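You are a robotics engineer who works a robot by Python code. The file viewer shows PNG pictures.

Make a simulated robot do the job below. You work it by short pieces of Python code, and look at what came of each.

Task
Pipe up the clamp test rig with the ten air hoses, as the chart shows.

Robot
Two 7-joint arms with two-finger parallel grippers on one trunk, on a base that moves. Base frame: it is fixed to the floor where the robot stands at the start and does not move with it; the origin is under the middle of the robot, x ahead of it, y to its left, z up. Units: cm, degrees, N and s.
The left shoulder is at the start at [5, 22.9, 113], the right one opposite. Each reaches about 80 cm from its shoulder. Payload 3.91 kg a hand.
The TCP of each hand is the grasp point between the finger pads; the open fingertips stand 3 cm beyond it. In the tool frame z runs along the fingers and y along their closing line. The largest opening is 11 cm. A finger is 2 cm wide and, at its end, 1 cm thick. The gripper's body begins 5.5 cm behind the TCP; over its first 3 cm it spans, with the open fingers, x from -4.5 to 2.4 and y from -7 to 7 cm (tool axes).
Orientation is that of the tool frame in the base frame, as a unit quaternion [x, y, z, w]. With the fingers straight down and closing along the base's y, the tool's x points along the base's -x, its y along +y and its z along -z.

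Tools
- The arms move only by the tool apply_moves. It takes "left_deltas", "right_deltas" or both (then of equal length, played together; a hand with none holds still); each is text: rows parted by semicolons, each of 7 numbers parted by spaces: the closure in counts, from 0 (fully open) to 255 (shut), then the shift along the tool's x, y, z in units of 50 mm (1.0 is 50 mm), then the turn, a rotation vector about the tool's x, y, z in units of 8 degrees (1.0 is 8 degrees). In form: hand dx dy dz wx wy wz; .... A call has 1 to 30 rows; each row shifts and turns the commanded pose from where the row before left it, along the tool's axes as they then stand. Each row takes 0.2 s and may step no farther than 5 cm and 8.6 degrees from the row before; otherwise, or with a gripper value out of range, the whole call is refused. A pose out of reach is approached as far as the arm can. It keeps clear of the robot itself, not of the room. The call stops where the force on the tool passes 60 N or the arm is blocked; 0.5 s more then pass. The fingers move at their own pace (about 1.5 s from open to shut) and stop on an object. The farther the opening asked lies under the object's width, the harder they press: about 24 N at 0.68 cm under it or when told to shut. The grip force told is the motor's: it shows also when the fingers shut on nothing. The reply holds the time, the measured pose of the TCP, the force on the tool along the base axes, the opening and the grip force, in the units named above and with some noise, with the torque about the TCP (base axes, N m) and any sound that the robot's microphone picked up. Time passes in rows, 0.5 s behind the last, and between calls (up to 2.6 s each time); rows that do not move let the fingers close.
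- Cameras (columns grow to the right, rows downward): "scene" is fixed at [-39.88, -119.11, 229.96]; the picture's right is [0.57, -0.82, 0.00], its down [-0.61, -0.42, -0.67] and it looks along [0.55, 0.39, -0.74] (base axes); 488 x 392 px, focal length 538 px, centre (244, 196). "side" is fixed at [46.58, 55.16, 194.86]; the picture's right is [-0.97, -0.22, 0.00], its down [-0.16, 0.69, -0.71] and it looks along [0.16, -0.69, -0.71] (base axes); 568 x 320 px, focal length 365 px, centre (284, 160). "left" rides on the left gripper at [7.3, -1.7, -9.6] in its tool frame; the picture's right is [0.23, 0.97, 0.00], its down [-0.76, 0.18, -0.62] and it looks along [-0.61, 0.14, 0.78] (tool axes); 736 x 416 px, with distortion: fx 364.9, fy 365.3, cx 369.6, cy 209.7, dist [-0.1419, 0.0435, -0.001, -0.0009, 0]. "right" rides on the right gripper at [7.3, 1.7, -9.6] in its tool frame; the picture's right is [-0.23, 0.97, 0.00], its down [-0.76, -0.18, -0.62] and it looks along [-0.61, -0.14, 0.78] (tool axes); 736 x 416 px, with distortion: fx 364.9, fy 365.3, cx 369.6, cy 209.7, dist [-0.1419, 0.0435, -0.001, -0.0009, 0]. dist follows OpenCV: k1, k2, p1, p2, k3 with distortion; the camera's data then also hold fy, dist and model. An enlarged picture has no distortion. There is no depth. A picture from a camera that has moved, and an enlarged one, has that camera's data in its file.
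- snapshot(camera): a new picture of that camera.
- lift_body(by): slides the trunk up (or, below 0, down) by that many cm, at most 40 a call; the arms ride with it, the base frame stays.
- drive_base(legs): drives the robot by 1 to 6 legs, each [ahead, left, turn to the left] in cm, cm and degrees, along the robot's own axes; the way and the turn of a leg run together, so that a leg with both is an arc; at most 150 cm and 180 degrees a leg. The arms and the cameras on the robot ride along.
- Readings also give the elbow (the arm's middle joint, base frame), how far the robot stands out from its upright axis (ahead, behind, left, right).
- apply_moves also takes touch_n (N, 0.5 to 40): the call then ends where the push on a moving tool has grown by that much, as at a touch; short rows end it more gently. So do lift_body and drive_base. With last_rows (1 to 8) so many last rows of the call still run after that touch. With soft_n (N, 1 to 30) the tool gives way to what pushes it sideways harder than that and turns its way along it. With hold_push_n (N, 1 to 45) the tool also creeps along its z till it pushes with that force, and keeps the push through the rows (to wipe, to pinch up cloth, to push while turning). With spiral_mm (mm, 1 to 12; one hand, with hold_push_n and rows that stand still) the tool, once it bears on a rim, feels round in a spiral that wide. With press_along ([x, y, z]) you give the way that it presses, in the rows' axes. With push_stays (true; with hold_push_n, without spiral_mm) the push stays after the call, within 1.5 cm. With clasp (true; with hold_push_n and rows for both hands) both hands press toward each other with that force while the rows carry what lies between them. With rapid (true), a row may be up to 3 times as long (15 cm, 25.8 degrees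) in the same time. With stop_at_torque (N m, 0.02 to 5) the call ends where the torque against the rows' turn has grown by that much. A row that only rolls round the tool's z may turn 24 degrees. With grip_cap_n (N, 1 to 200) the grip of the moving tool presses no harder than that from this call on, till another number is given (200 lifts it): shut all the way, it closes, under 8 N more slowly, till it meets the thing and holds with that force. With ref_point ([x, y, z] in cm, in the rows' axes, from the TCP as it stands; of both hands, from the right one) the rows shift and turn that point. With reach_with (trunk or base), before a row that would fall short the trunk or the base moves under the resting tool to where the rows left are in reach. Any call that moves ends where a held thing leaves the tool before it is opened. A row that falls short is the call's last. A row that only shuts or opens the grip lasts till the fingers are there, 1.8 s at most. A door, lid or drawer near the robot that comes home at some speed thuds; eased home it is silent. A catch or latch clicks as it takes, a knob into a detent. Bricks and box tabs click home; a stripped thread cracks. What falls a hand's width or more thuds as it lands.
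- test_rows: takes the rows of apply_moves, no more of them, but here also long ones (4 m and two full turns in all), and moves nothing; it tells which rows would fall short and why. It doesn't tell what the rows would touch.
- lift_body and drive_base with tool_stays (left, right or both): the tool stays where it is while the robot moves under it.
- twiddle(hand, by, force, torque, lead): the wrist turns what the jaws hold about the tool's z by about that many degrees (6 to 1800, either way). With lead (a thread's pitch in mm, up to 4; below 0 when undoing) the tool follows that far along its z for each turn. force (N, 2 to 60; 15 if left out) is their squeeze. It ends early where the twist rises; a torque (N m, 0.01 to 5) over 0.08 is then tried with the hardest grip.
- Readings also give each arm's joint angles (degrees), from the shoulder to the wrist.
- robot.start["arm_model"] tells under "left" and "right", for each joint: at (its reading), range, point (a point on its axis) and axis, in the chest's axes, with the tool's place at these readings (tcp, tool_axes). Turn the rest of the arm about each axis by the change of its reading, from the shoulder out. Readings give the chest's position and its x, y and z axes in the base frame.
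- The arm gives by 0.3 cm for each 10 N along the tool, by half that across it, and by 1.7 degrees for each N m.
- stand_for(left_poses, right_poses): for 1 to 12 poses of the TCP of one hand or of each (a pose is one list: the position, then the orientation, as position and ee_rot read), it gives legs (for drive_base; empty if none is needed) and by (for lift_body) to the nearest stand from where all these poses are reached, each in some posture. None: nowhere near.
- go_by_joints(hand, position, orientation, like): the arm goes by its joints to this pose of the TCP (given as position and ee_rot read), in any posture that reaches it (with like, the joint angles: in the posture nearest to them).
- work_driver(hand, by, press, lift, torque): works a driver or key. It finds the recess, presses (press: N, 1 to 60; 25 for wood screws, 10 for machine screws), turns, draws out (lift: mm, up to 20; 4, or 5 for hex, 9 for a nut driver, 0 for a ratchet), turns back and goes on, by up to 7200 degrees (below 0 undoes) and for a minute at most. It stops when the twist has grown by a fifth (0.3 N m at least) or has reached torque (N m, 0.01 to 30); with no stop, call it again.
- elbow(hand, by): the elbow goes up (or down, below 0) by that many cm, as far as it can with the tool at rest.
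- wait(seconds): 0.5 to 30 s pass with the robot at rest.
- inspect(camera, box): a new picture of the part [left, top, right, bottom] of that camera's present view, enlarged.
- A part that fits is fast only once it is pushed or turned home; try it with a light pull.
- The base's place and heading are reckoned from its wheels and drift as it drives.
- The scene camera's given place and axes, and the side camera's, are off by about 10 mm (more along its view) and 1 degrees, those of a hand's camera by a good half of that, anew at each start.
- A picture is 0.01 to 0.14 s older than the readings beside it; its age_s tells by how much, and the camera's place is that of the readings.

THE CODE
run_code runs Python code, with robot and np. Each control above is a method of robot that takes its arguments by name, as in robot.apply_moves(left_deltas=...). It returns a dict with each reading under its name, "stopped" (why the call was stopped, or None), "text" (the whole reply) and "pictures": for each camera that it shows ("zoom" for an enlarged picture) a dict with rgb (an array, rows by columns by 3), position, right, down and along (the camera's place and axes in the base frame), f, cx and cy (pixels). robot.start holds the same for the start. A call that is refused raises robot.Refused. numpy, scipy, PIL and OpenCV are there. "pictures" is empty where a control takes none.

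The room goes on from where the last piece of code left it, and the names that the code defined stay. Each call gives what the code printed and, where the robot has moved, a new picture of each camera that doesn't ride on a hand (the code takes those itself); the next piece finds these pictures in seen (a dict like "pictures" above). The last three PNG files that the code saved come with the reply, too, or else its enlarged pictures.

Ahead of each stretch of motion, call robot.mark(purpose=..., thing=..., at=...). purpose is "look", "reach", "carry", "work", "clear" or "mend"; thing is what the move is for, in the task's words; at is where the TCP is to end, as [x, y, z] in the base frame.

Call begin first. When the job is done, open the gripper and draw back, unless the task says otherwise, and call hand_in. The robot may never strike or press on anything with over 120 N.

Request:
begin()

```text
The code runs in /workdir/runs/start0.
time: 0.0
left_position: [40.92, -8.19, 109.22]
left_ee_rot: [0.0, 1.0, 0.0, 0.0]
left_wrist_force: [0.0, 0.0, -0.6]
left_wrist_torque: [0.01, -0.03, 0.01]
left_opening: 11.01
left_gripper_force: 0.0
left_joint angles: [102.6, -1.3, -77.0, 78.4, -79.9, 104.8, -97.5]
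left_elbow: [35.02, 20.38, 120.38]
right_position: [32.25, -46.46, 101.15]
right_ee_rot: [0.001, 1.0, -0.001, 0.0]
right_wrist_force: [0.0, 0.3, -0.4]
right_wrist_torque: [0.02, 0.06, 0.0]
right_opening: 10.99
right_gripper_force: 0.0
right_joint angles: [-8.3, 78.0, 30.9, 113.9, 87.7, -115.2, 19.3]
right_elbow: [5.95, -53.29, 107.42]
trunk travel left (down, up): [-35.0, 15.3]
robot x, y, heading: [-0.11, 0.34, -0.1]
stands out: [45.3, 29.5, 29.5, 59.6]
chest position: [0.05, -0.05, 112.96]
chest axes: [[1.0, 0.0, 0.0], [0.0, 1.0, 0.0], [0.0, 0.0, 1.0]]
at 0 s; pictures: scene, side
```

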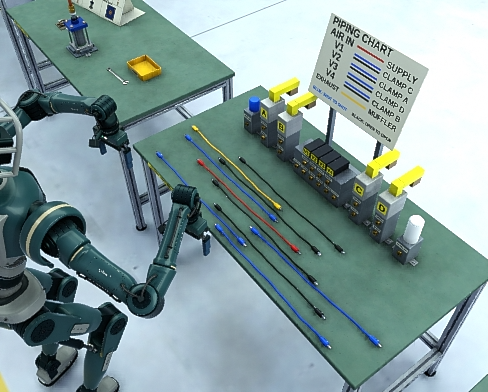

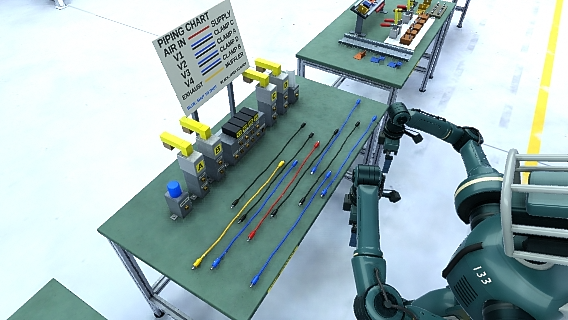

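```python
from PIL import Image
import cv2, json
print(robot.start.keys())
for k,v in robot.start['pictures'].items():
    print(k,{a:(b if a!='rgb' else b.shape) for a,b in v.items()})
print(robot.start['arm_model'])
def save(p,name):
    Image.fromarray(np.asarray(p['rgb']).astype(np.uint8)).save(name)
r=robot.inspect(camera='scene',box=[305,5,435,155]); save(r['pictures']['zoom'],'a.png')
print({a:(b if a!='rgb' else b.shape) for a,b in r['pictures']['zoom'].items()})
r=robot.inspect(camera='scene',box=[235,70,365,210]); save(r['pictures']['zoom'],'b.png')
r=robot.inspect(camera='scene',box=[310,140,440,280]); save(r['pictures']['zoom'],'c.png')
```

```text
dict_keys(['stopped', 'text', 'time', 'left_position', 'left_ee_rot', 'left_wrist_force', 'left_wrist_torque', 'left_opening', 'left_gripper_force', 'left_joint angles', 'left_elbow', 'right_position', 'right_ee_rot', 'right_wrist_force', 'right_wrist_torque', 'right_opening', 'right_gripper_force', 'right_joint angles', 'right_elbow', 'trunk travel left (down, up)', 'robot x, y, heading', 'stands out', 'chest position', 'chest axes', 'pictures', 'arm_model'])
scene {'position': array([ -39.88, -119.11,  229.96]), 'right': array([ 0.5723, -0.8201,  0.    ]), 'down': array([-0.6057, -0.4227, -0.6741]), 'along': array([ 0.5528,  0.3858, -0.7386]), 'f': 538.5, 'cx': 244.0, 'cy': 196.0, 'age_s': 0.024, 'rgb': (392, 488, 3)}
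right {'position': array([ 25.01, -44.73, 110.42]), 'right': array([2.282e-01, 9.736e-01, 1.000e-04]), 'down': array([ 0.7615, -0.1786,  0.623 ]), 'along': array([ 0.6066, -0.142 , -0.7822]), 'f': 364.9, 'cx': 369.6, 'cy': 209.7, 'fy': 365.3, 'dist': array([-0.1419,  0.0435, -0.001 , -0.0009,  0.    ]), 'model': 'radial', 'age_s': 0.026, 'rgb': (416, 736, 3)}
left {'position': array([ 33.72,  -9.91, 118.73]), 'right': array([-2.256e-01,  9.742e-01,  9.000e-04]), 'down': array([0.7632, 0.1761, 0.6218]), 'along': array([ 0.6056,  0.141 , -0.7832]), 'f': 364.9, 'cx': 369.6, 'cy': 209.7, 'fy': 365.3, 'dist': array([-0.1419,  0.0435, -0.001 , -0.0009,  0.    ]), 'model': 'radial', 'age_s': 0.022, 'rgb': (416, 736, 3)}
side {'position': array([ 46.58,  55.16, 194.86]), 'right': array([-0.9747, -0.2236,  0.    ]), 'down': array([-0.1584,  0.6904, -0.7059]), 'along': array([ 0.1578, -0.688 , -0.7083]), 'f': 364.6, 'cx': 284.0, 'cy': 160.0, 'age_s': 0.03, 'rgb': (320, 568, 3)}
{'left': {'at': [102.58, -1.33, -76.95, 78.4, -79.87, 104.76, -97.52], 'range': [[-66.0, 170.0], [-23.0, 147.0], [-147.0, 147.0], [2.0, 144.0], [-164.0, 164.0], [-115.0, 115.0], [-172.0, 172.0]], 'point': [[5.0, 16.46, 0.0], [5.0, 22.9, 0.0], [14.07, 22.68, 2.03], [35.11, 20.23, 7.18], [38.26, 11.38, 9.97], [40.84, -8.18, 15.17], [40.84, -8.18, 9.67]], 'axis': [[0.0, -1.0, 0.0], [-0.2178, 0.0, 0.976], [-0.9757, 0.0231, -0.2178], [0.2071, -0.2257, -0.9519], [-0.1265, 0.9587, -0.2548], [0.9914, 0.1308, -0.0001], [0.0001, 0.0, 1.0]], 'slides': [False, False, False, False, False, False, False], 'tcp': [40.84, -8.18, -3.83], 'tool_axes': [[-1.0, 0.0, 0.0001], [0.0, 1.0, 0.0], [-0.0001, 0.0, -1.0]]}, 'right': {'at': [-8.31, 77.97, 30.95, 113.92, 87.67, -115.16, 19.25], 'range': [[-66.0, 170.0], [-23.0, 147.0], [-147.0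, 147.0], [2.0, 144.0], [-164.0, 164.0], [-115.0, 115.0], [-172.0, 172.0]], 'point': [[5.0, -16.46, 0.0], [5.0, -22.9, 0.0], [4.72, -32.0, -1.92], [5.91, -53.43, -5.65], [14.8, -52.44, -1.64], [32.23, -46.35, 7.04], [32.23, -46.35, 1.54]], 'axis': [[0.0, -1.0, 0.0], [-0.9895, 0.0, 0.1445], [-0.0301, -0.978, -0.2063], [-0.3876, -0.1788, 0.9043], [0.8544, 0.2986, 0.4252], [0.33, -0.944, -0.0003], [-0.0001, 0.0003, -1.0]], 'slides': [False, False, False, False, False, False, False], 'tcp': [32.23, -46.34, -11.96], 'tool_axes': [[-1.0, -0.0004, 0.0001], [-0.0004, 1.0, 0.0003], [-0.0001, 0.0003, -1.0]]}}
{'position': array([ -39.88, -119.11,  229.96]), 'right': array([ 0.5723, -0.8201,  0.    ]), 'down': array([-0.6057, -0.4227, -0.6741]), 'along': array([ 0.5528,  0.3858, -0.7386]), 'f': 1407.3, 'cx': -85.3, 'cy': 499.1, 'age_s': 0.024, 'rgb': (392, 488, 3)}
at 0 s; pictures: a.png, b.png, c.png
```

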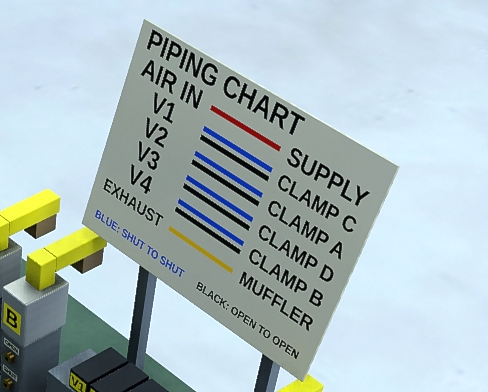

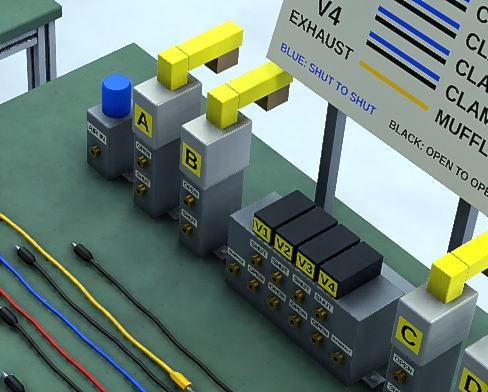

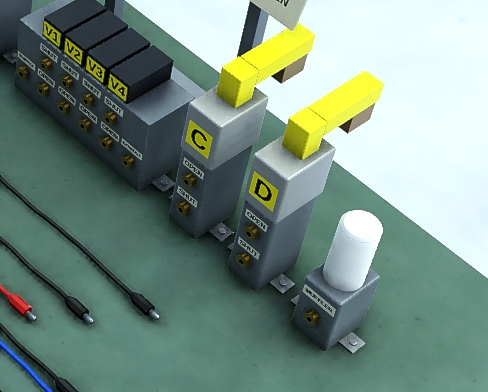

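```python
def zoom(cam,box,name=None,scale=2):
    r=robot.inspect(camera=cam,box=box); p=r['pictures']['zoom']
    if name:
        im=Image.fromarray(np.asarray(p['rgb']).astype(np.uint8))
        im=im.resize((im.width*scale,im.height*scale),Image.LANCZOS); im.save(name)
    return p
z1=zoom('scene',[290,135,360,205],'a.png')
save(robot.start['pictures']['left'],'b.png'); save(robot.start['pictures']['right'],'c.png')
```

```text
at 0 s; pictures: a.png, b.png, c.png
```

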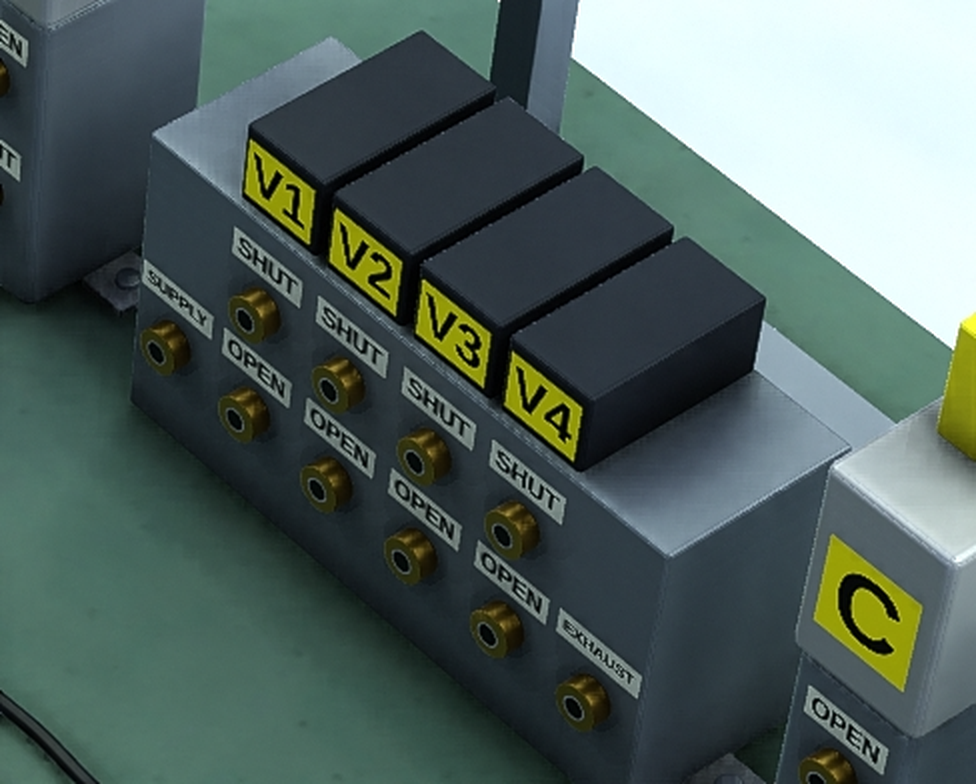

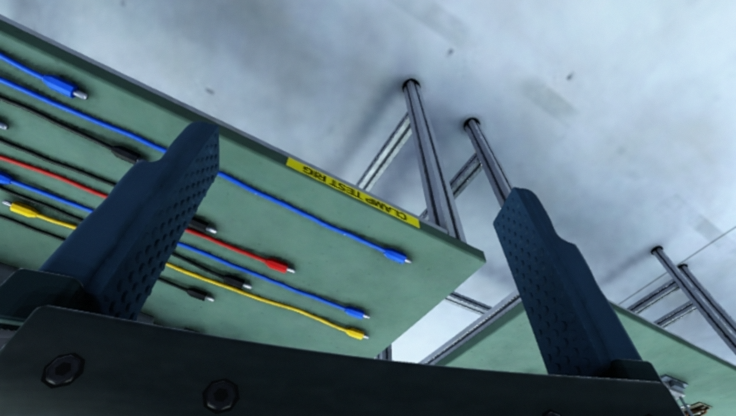

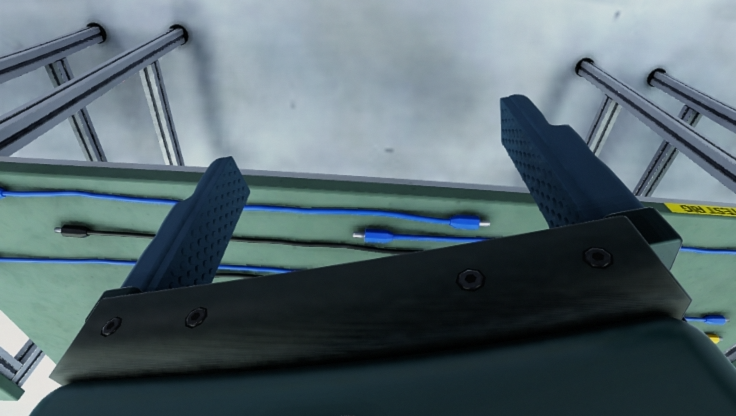

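```python
z2=zoom('scene',[237,95,307,165],'a.png')
z3=zoom('scene',[345,190,425,270],'b.png')
z4=zoom('side',[150,100,310,230],'c.png')
```

```text
at 0 s; pictures: a.png, b.png, c.png
```

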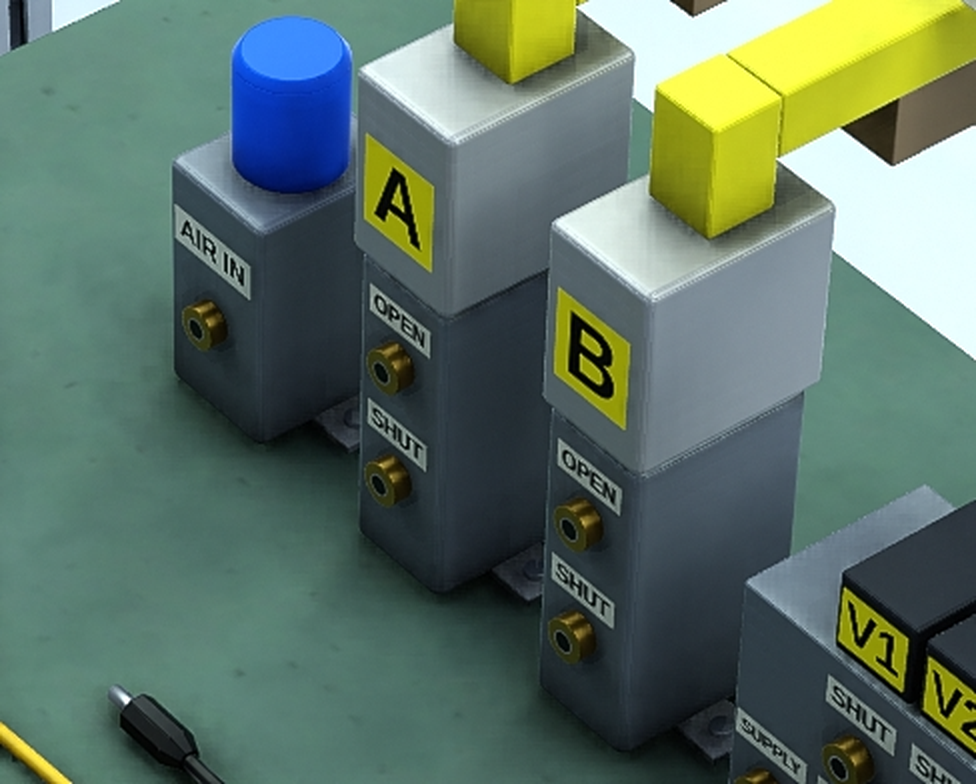

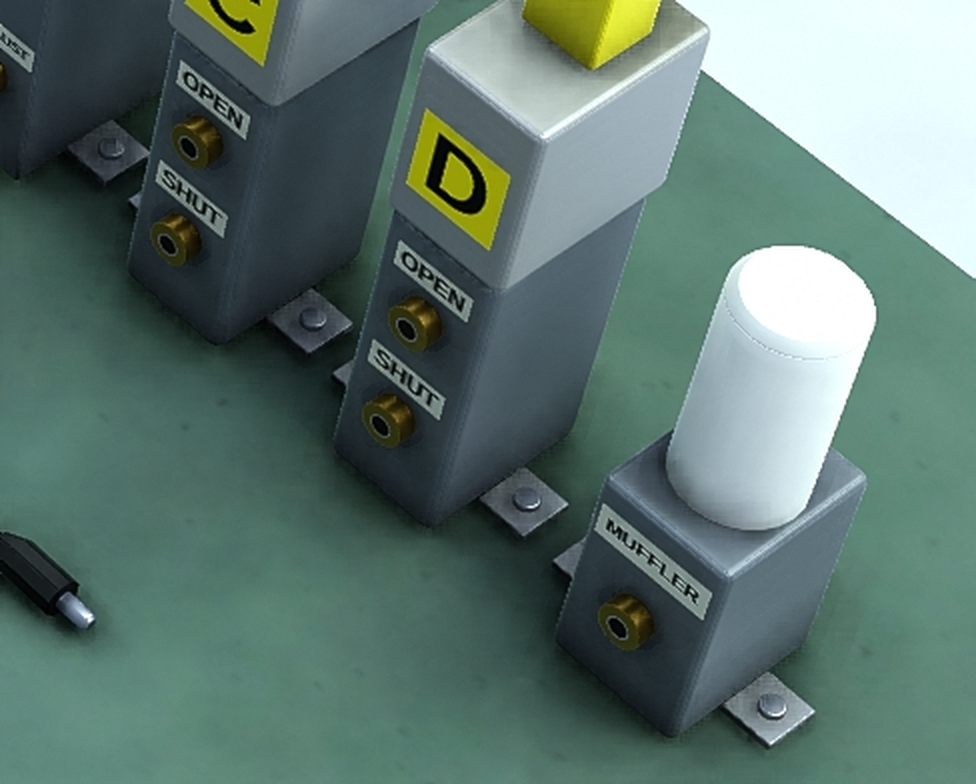

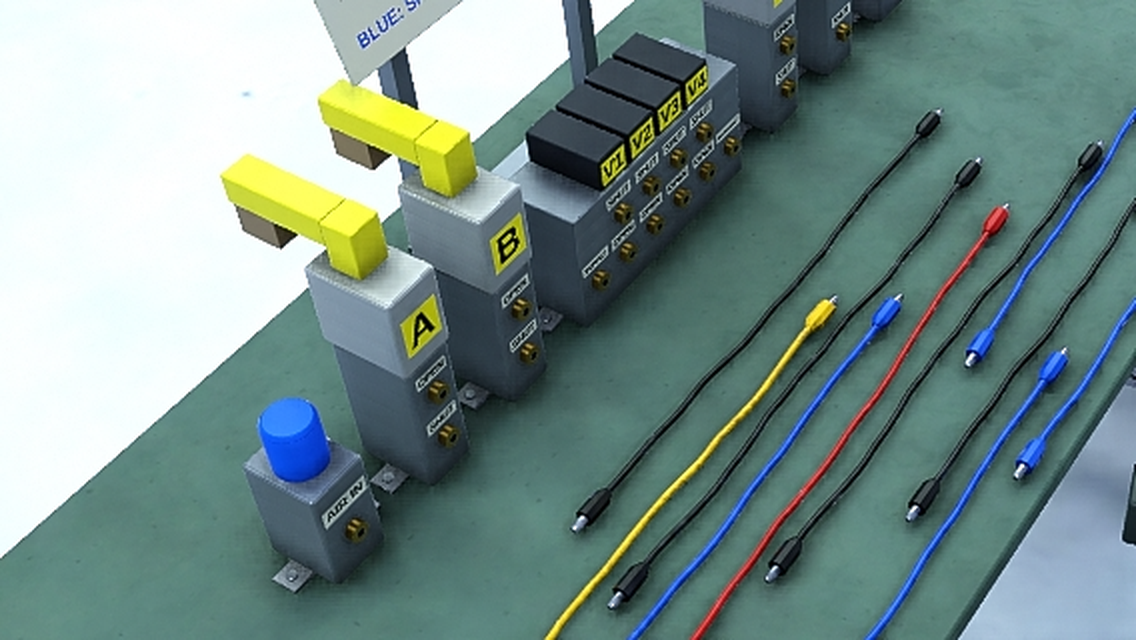

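```python
z5=zoom('scene',[145,115,305,255],'a.png')
z6=zoom('scene',[235,215,395,360],'b.png')
z7=zoom('side',[180,90,400,300],'c.png')
```

```text
at 0 s; pictures: a.png, b.png, c.png
```

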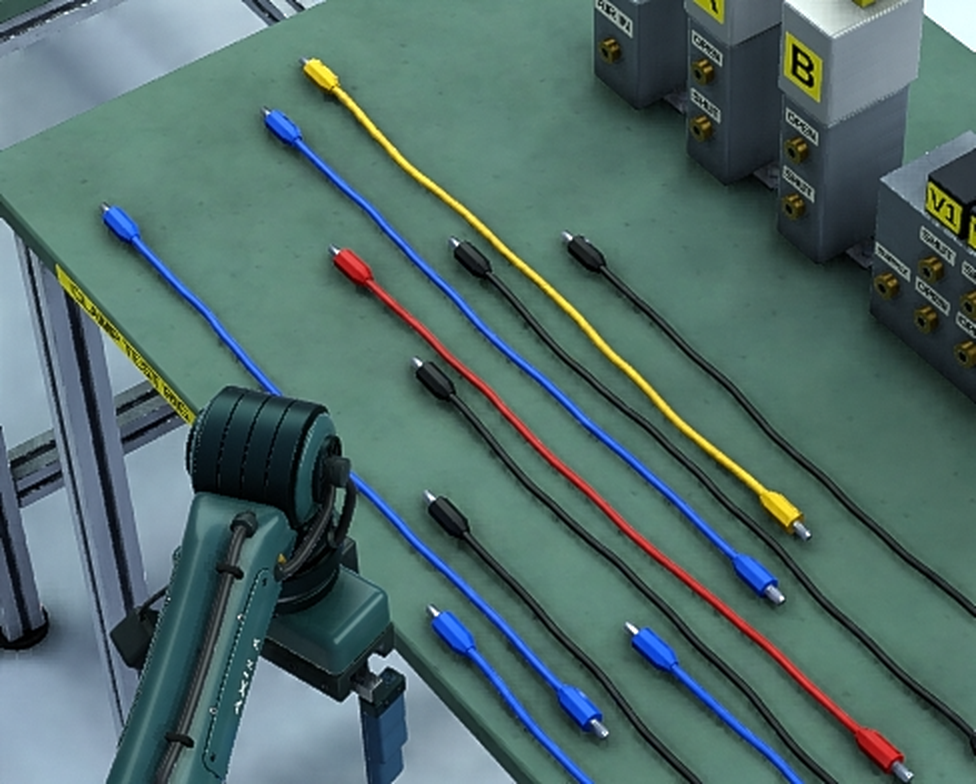

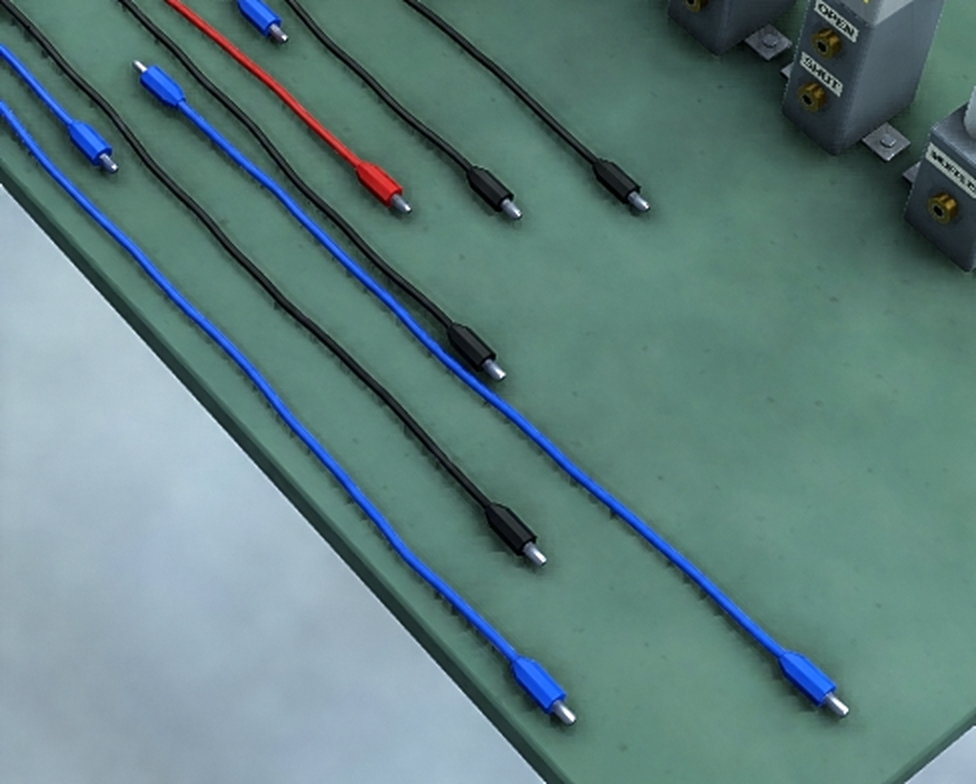

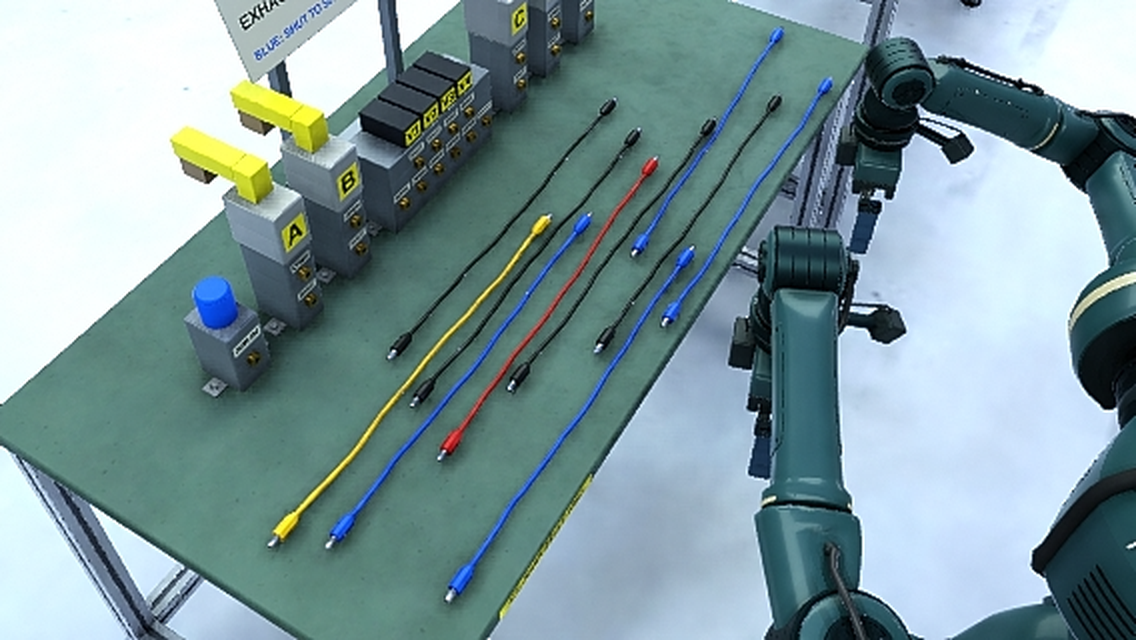

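```python
z8=zoom('side',[165,165,245,215],'a.png')
z9=zoom('side',[210,110,290,165],'b.png')
z10=zoom('side',[245,80,325,130],'c.png')
```

```text
at 0 s; pictures: a.png, b.png, c.png
```

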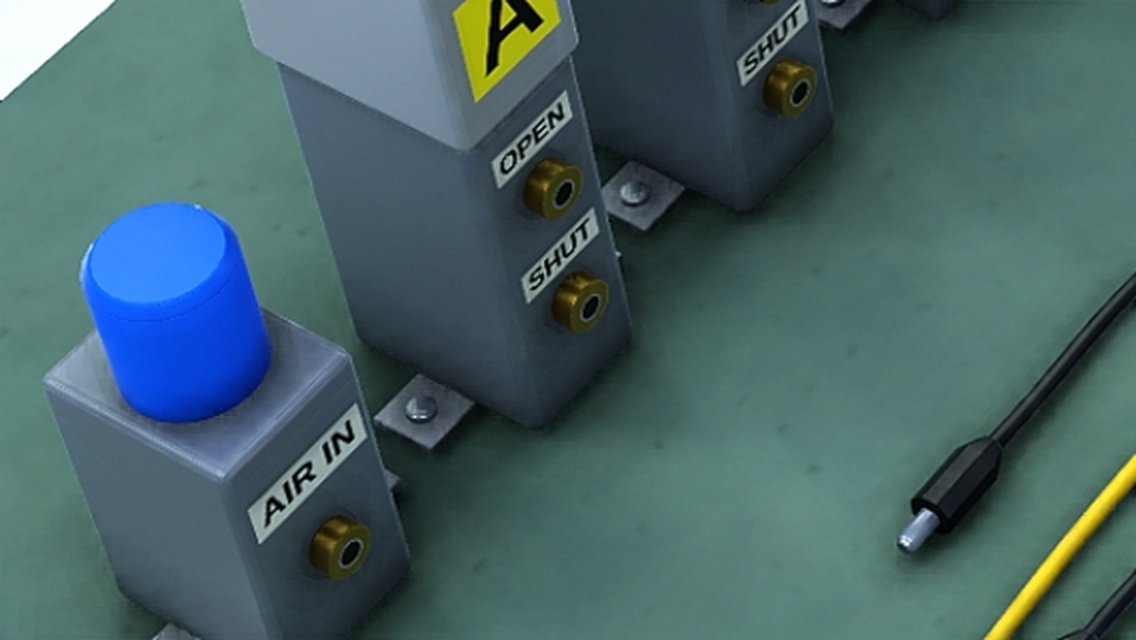

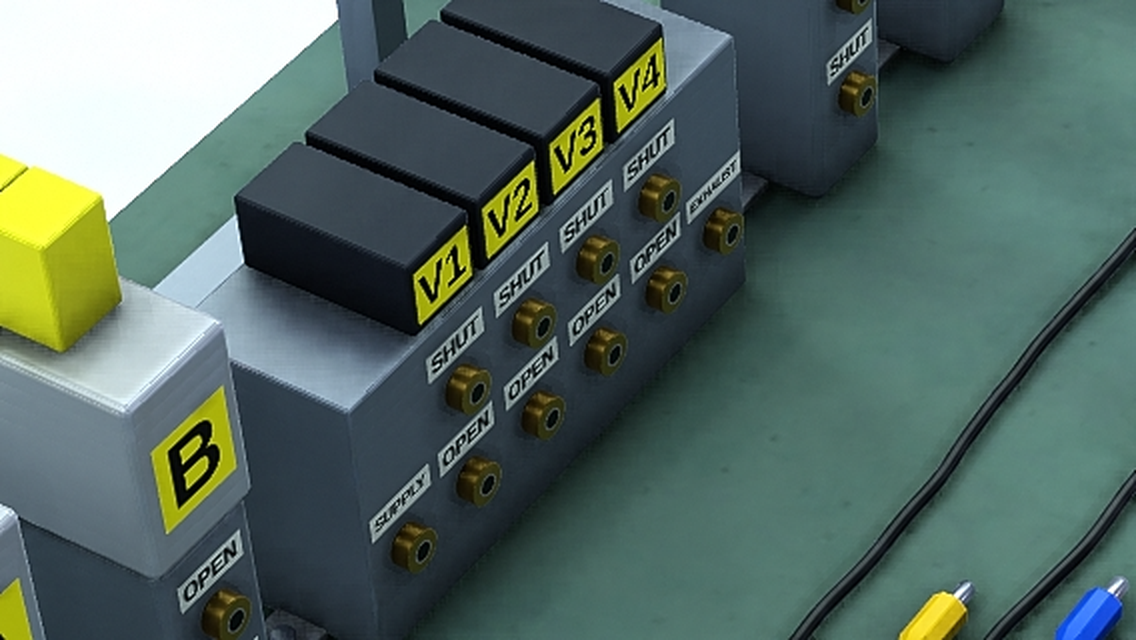

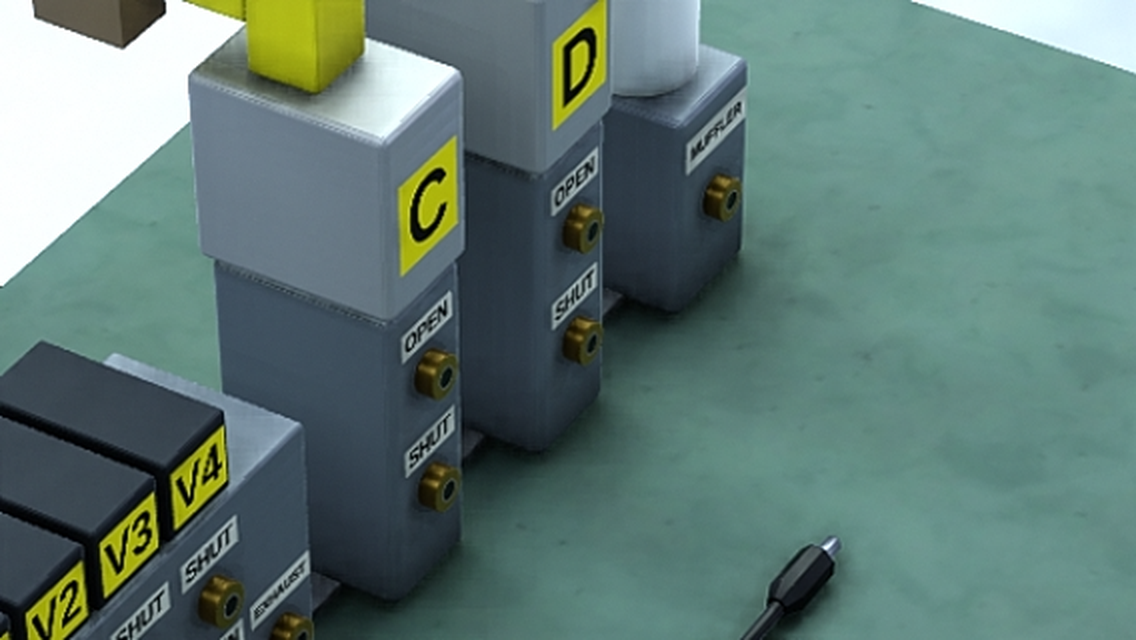

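```python
from scipy.spatial.transform import Rotation as Rot
from scipy.optimize import least_squares
np.set_printoptions(precision=2,suppress=True,linewidth=160)
def ray(p,u,v,s=2):
    u=u/s; v=v/s
    x=(u-p['cx'])/p['f']; y=(v-p['cy'])/p.get('fy',p['f'])
    if 'dist' in p and p['dist'] is not None and np.any(np.asarray(p['dist'])!=0):
        xy=cv2.undistortPoints(np.array([[[x,y]]],float),np.eye(3),np.asarray(p['dist'],float))[0,0]; x,y=xy
    d=np.array(p['along'])+x*np.array(p['right'])+y*np.array(p['down'])
    return np.array(p['position'],float),d/np.linalg.norm(d)
def tri(rs):
    A=np.zeros((3,3));b=np.zeros(3)
    for o,d in rs:
        M=np.eye(3)-np.outer(d,d);A+=M;b+=M@o
    X=np.linalg.solve(A,b)
    return X,[np.linalg.norm(np.cross(X-o,d)) for o,d in rs]
obs={
'SUP':[('scene',z1,158,351),('side',z9,423,550)],
'V1S':[('scene',z1,245,319),('side',z9,478,392)],
'V2S':[('scene',z1,329,388),('side',z9,544,325)],
'V3S':[('scene',z1,415,461),('side',z9,608,262)],
'V4S':[('scene',z1,504,534),('side',z9,669,201)],
'V1O':[('scene',z1,237,418),('side',z9,489,484)],
'V2O':[('scene',z1,318,489),('side',z9,553,418)],
'V3O':[('scene',z1,403,560),('side',z9,615,354)],
'V4O':[('scene',z1,488,632),('side',z9,676,292)],
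'EXH':[('scene',z1,575,706),('side',z9,733,233)],
'AIR':[('scene',z2,198,329),('side',z8,351,552)],
'AO':[('scene',z2,382,372),('side',z8,564,192)],
'AS':[('scene',z2,381,484),('side',z8,591,306)],
'BO':[('scene',z2,570,528),('side',z9,237,618)],
'BS':[('scene',z2,564,641),('side',z8,800,91)],
'CO':[('scene',z3,190,146),('side',z10,447,377)],
'CS':[('scene',z3,168,243),('side',z10,449,490)],
'DO':[('scene',z3,408,327),('side',z10,593,231)],
'DS':[('scene',z3,381,424),('side',z10,593,343)],
'MUF':[('scene',z3,618,627),('side',z10,732,200)],
'K1L':[('scene',z5,563,234),('side',z7,390,357)],'K1R':[('scene',z6,646,207),('side',z7,614,100)],
'YL':[('scene',z5,304,61),('side',z7,271,545)],'YR':[('scene',z5,806,536),('side',z7,549,215)],
'K2L':[('scene',z5,452,239),('side',z7,412,406)],'K2R':[('scene',z6,518,215),('side',z7,639,129)],
'B1L':[('scene',z5,264,110),('side',z7,328,547)],'B1R':[('scene',z5,780,600),('side',z7,589,214)],
'RL':[('scene',z5,333,248),('side',z7,441,459)],'RR':[('scene',z6,408,209),('side',z7,656,158)],
'K3L':[('scene',z5,415,359),('side',z7,509,390)],'K3R':[('scene',z6,502,376),('side',z7,714,119)],
'B2L':[('scene',z5,627,624),('side',z7,634,255)],'B2R':[('scene',z6,845,712),('side',z7,781,28)],
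'K4L':[('scene',z5,427,492),('side',z7,597,352)],'K4R':[('scene',z6,543,563),('side',z7,778,96)],
'B3L':[('scene',z5,103,204),('side',z7,448,600)],'B3R':[('scene',z5,604,734),('side',z7,692,247)],
'B4L':[('scene',z5,429,607),('side',z7,664,325)],'B4R':[('scene',z6,572,720),('side',z7,829,78)],
}
P={}
for k,o in obs.items():
    X,e=tri([ray(p,u,v) for c,p,u,v in o]); P[k]=X; print(k,X,np.round(e,2))
zl=zoom('left',[0,60,420,350],'a.png')
zr1=zoom('right',[0,150,260,290],'b.png')
zr2=zoom('right',[300,150,560,290],'c.png')
```

```text
SUP [ 92.16 -50.36  84.09] [0.96 0.96]
V1S [ 90.8  -54.22  88.88] [0.92 0.92]
V2S [ 89.45 -58.22  89.  ] [0.92 0.92]
V3S [ 88.11 -62.22  89.02] [0.92 0.92]
V4S [ 86.83 -66.22  89.05] [0.94 0.94]
V1O [ 90.83 -54.27  84.15] [0.98 0.98]
V2O [ 89.47 -58.25  84.21] [0.95 0.95]
V3O [ 88.16 -62.25  84.28] [0.96 0.96]
V4O [ 86.8  -66.21  84.4 ] [0.97 0.97]
EXH [ 85.51 -70.14  84.44] [0.96 0.96]
AIR [102.24 -20.21  83.55] [0.97 0.97]
AO [ 98.67 -30.69  89.09] [0.92 0.92]
AS [ 98.71 -30.72  83.75] [0.98 0.98]
BO [ 95.31 -40.72  89.29] [0.92 0.92]
BS [ 95.34 -40.73  83.94] [0.95 0.95]
CO [ 82.29 -79.7   89.87] [0.95 0.95]
CS [ 82.31 -79.69  84.57] [0.96 0.96]
DO [ 78.97 -89.64  90.05] [0.95 0.95]
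DS [ 78.96 -89.65  84.74] [0.97 0.97]
MUF [  75.49 -100.08   84.87] [0.94 0.94]
K1L [ 87.32 -26.75  80.17] [0.95 0.95]
K1R [ 68.58 -84.24  80.63] [0.98 0.98]
YL [92.23  1.09 79.39] [1.03 1.03]
YR [ 72.96 -56.42  80.36] [0.9 0.9]
K2L [ 82.39 -20.33  79.93] [1.09 1.09]
K2R [ 63.4  -77.93  80.7 ] [0.96 0.96]
B1L [85.85 -0.08 79.57] [1.11 1.11]
B1R [ 67.36 -57.93  80.38] [0.94 0.94]
RL [ 76.71 -13.83  79.91] [1.17 1.17]
RR [ 59.81 -71.95  80.62] [1.05 1.05]
K3L [ 71.22 -25.39  79.98] [1.14 1.14]
K3R [ 52.28 -82.99  80.75] [1.07 1.07]
B2L [ 59.68 -51.11  80.76] [1.11 1.11]
B2R [  43.84 -109.36   81.23] [1.03 1.03]
K4L [ 61.59 -33.61  80.28] [1.23 1.23]
K4R [ 42.78 -91.15  80.63] [0.99 0.99]
B3L [70.88  2.96 79.77] [1.21 1.21]
B3R [ 51.95 -54.72  80.43] [1.07 1.07]
B4L [ 53.72 -39.76  80.52] [1.16 1.16]
B4R [ 34.99 -97.23  81.02] [1. 1.]
at 0 s; pictures: a.png, b.png, c.png
```

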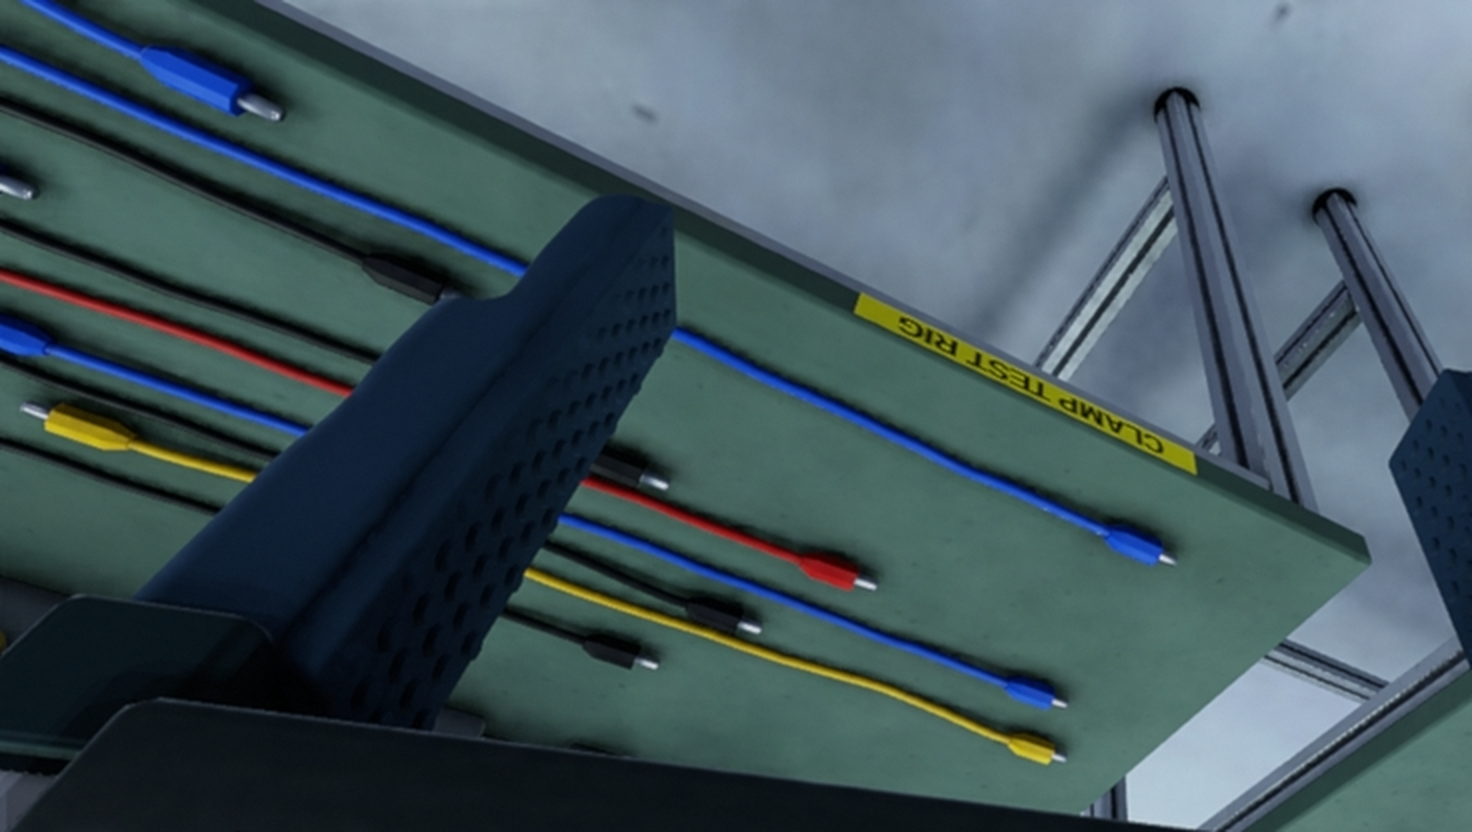

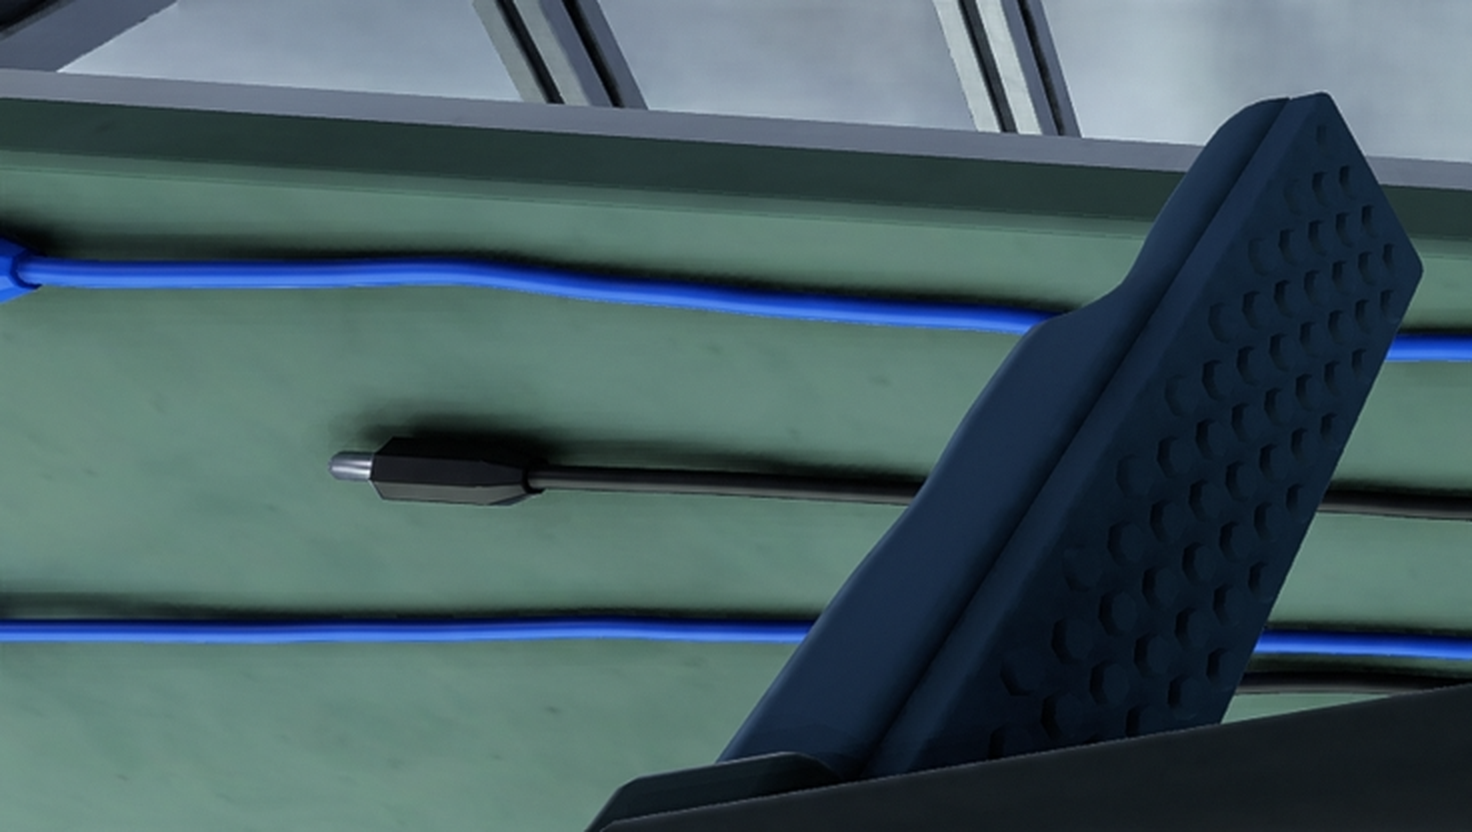

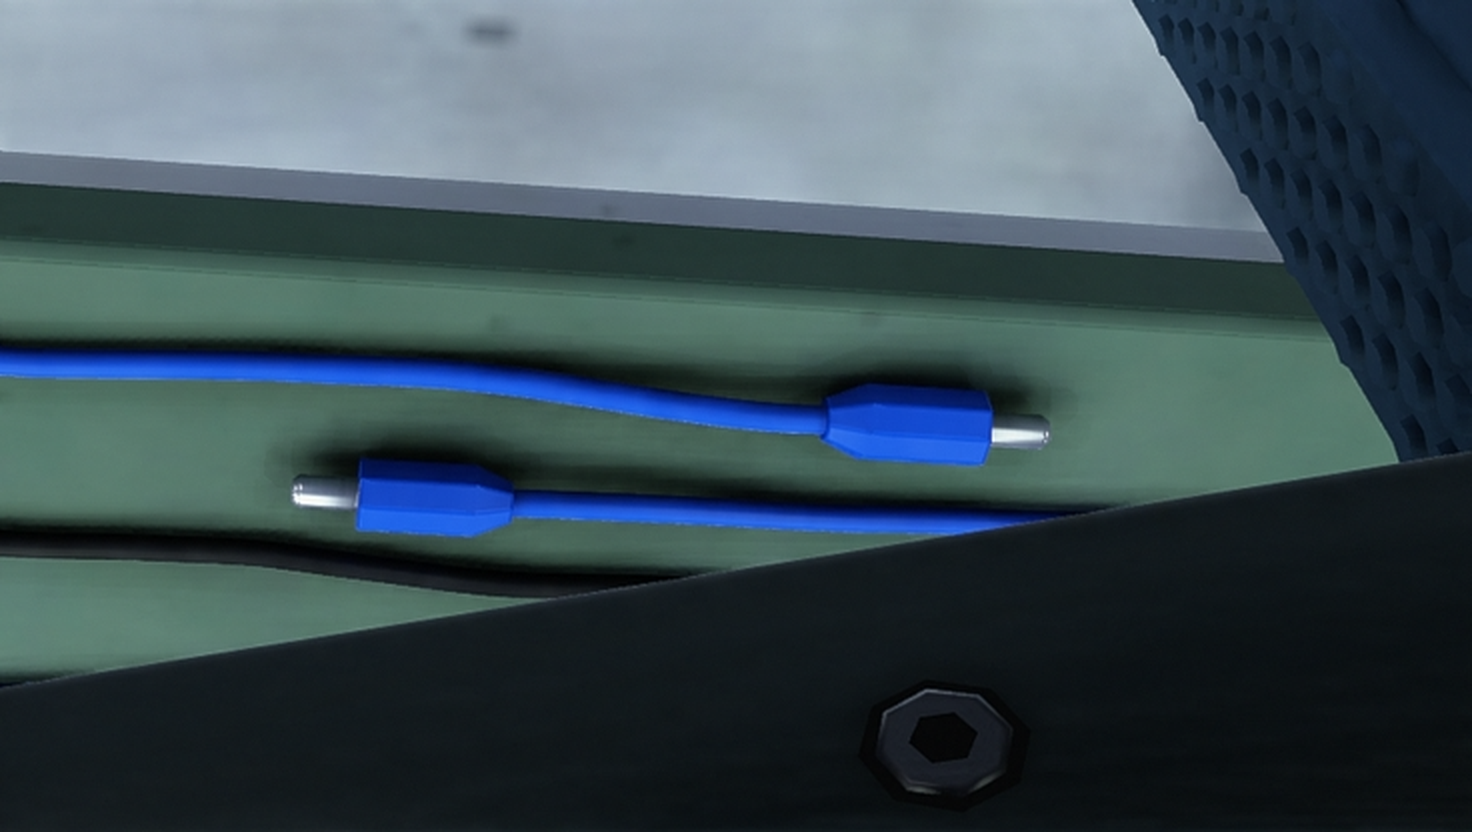

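```python
for k,u,v in [('B4L',281,114),('B2L',33,192),('YR',22,408),('K3L',667,485),('RL',876,585),('K2L',760,628),('K1L',658,665),('B3L',1175,562),('B1L',1067,704),('YL',1066,758)]:
    obs[k].append(('left',zl,u,v))
obs['K4R'].append(('right',zr1,330,466)); obs['B3R'].append(('right',zr2,294,492)); obs['B4L'].append(('right',zr2,1049,433))
ports=['SUP','V1S','V2S','V3S','V4S','V1O','V2O','V3O','V4O','EXH','AIR','AO','AS','BO','BS','CO','CS','DO','DS','MUF']
tips=[k for k in obs if k not in ports]
cams=['scene','side','left','right']
def camR(p): return np.array([p['right'],p['down'],p['along']],float).T
def ba0():
    names=list(obs)
    def unpack(x):
        C={c:x[6*i:6*i+6] for i,c in enumerate(cams)}
        X={k:x[24+3*i:27+3*i] for i,k in enumerate(names)}
        return C,X
    def res(x):
        C,X=unpack(x); r=[]
        for c in cams:
            s=1 if c in('scene','side') else .55
            r+=list(C[c][:3]/(np.array([.7,.7,1.2])*s))+list(C[c][3:]/(np.radians(.7)*s))
        for k in names:
            for c,p,u,v in obs[k]:
                R0=camR(p); R=R0@Rot.from_rotvec(C[c][3:]).as_matrix(); o=np.array(p['position'])+R0@C[c][:3]
                q=R.T@(X[k]-o); sg=(0.03 if k in ports else 0.15)/q[2]
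                r+=[(q[0]/q[2]-(u/2-p['cx'])/p['f'])/sg,(q[1]/q[2]-(v/2-p['cy'])/p['f'])/sg]
        zt=np.mean([X[k][2] for k in tips]); r+=[(X[k][2]-zt)/.15 for k in tips]
        for grp in (['SUP','V1O','V2O','V3O','V4O','EXH'],['V1S','V2S','V3S','V4S'],['AO','BO','CO','DO'],['AS','BS','CS','DS'],['AIR','MUF']):
            zm=np.mean([X[k][2] for k in grp]); r+=[(X[k][2]-zm)/.02 for k in grp]
        for a,b in [('V1S','V1O'),('V2S','V2O'),('V3S','V3O'),('V4S','V4O'),('AO','AS'),('BO','BS'),('CO','CS'),('DO','DS')]:
            r+=list((X[a][:2]-X[b][:2])/.02)
        return np.array(r)
    x0=np.r_[np.zeros(24),np.concatenate([P[k] for k in names])]
    s=least_squares(res,x0); print('cost',s.cost,len(s.fun))
    return unpack(s.x)
C0,X0=ba0()
for c in cams: print(c,C0[c][:3],np.degrees(C0[c][3:]))
pp=np.array([X0[k] for k in ports]); O=np.mean([X0[k] for k in ['V1O','V2O','V3O','V4O']],0); O[2]=0
d=X0['AIR']-X0['MUF']; psi=np.arctan2(d[1],d[0])-np.pi/2; print(O,np.degrees(psi))
Rr=Rot.from_euler('z',psi).as_matrix()
for k in X0: print(k,Rr.T@(X0[k]-O))
z11=zoom('scene',[0,170,260,392],'a.png')
z12=zoom('side',[300,90,568,320],'b.png')
z13=zoom('scene',[300,220,488,392],'c.png')
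```

```text
cost 24.446460904793533 266
scene [-0.12  0.51  0.15] [ 0.3  -0.77  0.09]
side [-0.32 -0.07 -0.19] [-0.22 -0.26 -0.05]
left [-0.08 -0.37  0.35] [0.24 0.15 0.05]
right [ 0.18  0.39 -0.64] [-0.28 -0.11  0.04]
[ 88.5  -57.82   0.  ] -17.867278242305286
SUP [ 0.03 10.4  84.8 ]
V1S [-0.01  6.3  89.48]
V2S [-0.01  2.1  89.5 ]
V3S [-0.   -2.11 89.48]
V4S [ 0.01 -6.29 89.48]
V1O [-0.    6.29 84.8 ]
V2O [-0.01  2.1  84.8 ]
V3O [ 0.   -2.11 84.8 ]
V4O [ 0.   -6.28 84.81]
EXH [  0.01 -10.4   84.81]
AIR [-0.04 41.97 84.82]
AO [-0.03 30.98 90.1 ]
AS [-0.03 30.98 84.81]
BO [-0.02 20.48 90.1 ]
BS [-0.02 20.48 84.81]
CO [ -0.01 -20.49  90.09]
CS [ -0.01 -20.48  84.81]
DO [ -0.01 -30.98  90.1 ]
DS [ -0.02 -30.98  84.82]
MUF [ -0.04 -41.96  84.83]
K1L [-11.9   31.26  81.05]
K1R [-11.58 -29.05  80.88]
YL [-16.13  58.96  80.98]
YR [-16.19  -1.46  81.01]
K2L [-18.59  35.72  80.98]
K2R [-18.41 -24.69  80.93]
B1L [-21.68  55.85  81.  ]
B1R [-20.95  -4.49  80.91]
RL [-25.94  40.15  81.02]
RR [-23.67 -20.15  80.92]
K3L [-27.48  27.48  80.97]
K3R [-27.33 -32.99  80.9 ]
B2L [-30.22  -0.35  81.04]
B2R [-27.04 -60.71  80.97]
K4L [-33.97  16.73  80.99]
K4R [-33.77 -43.67  80.77]
B3L [-36.63  54.12  81.06]
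B3R [-36.49  -6.37  80.9 ]
B4L [-39.43   8.49  81.04]
B4R [-39.22 -51.98  80.92]
at 0 s; pictures: a.png, b.png, c.png
```

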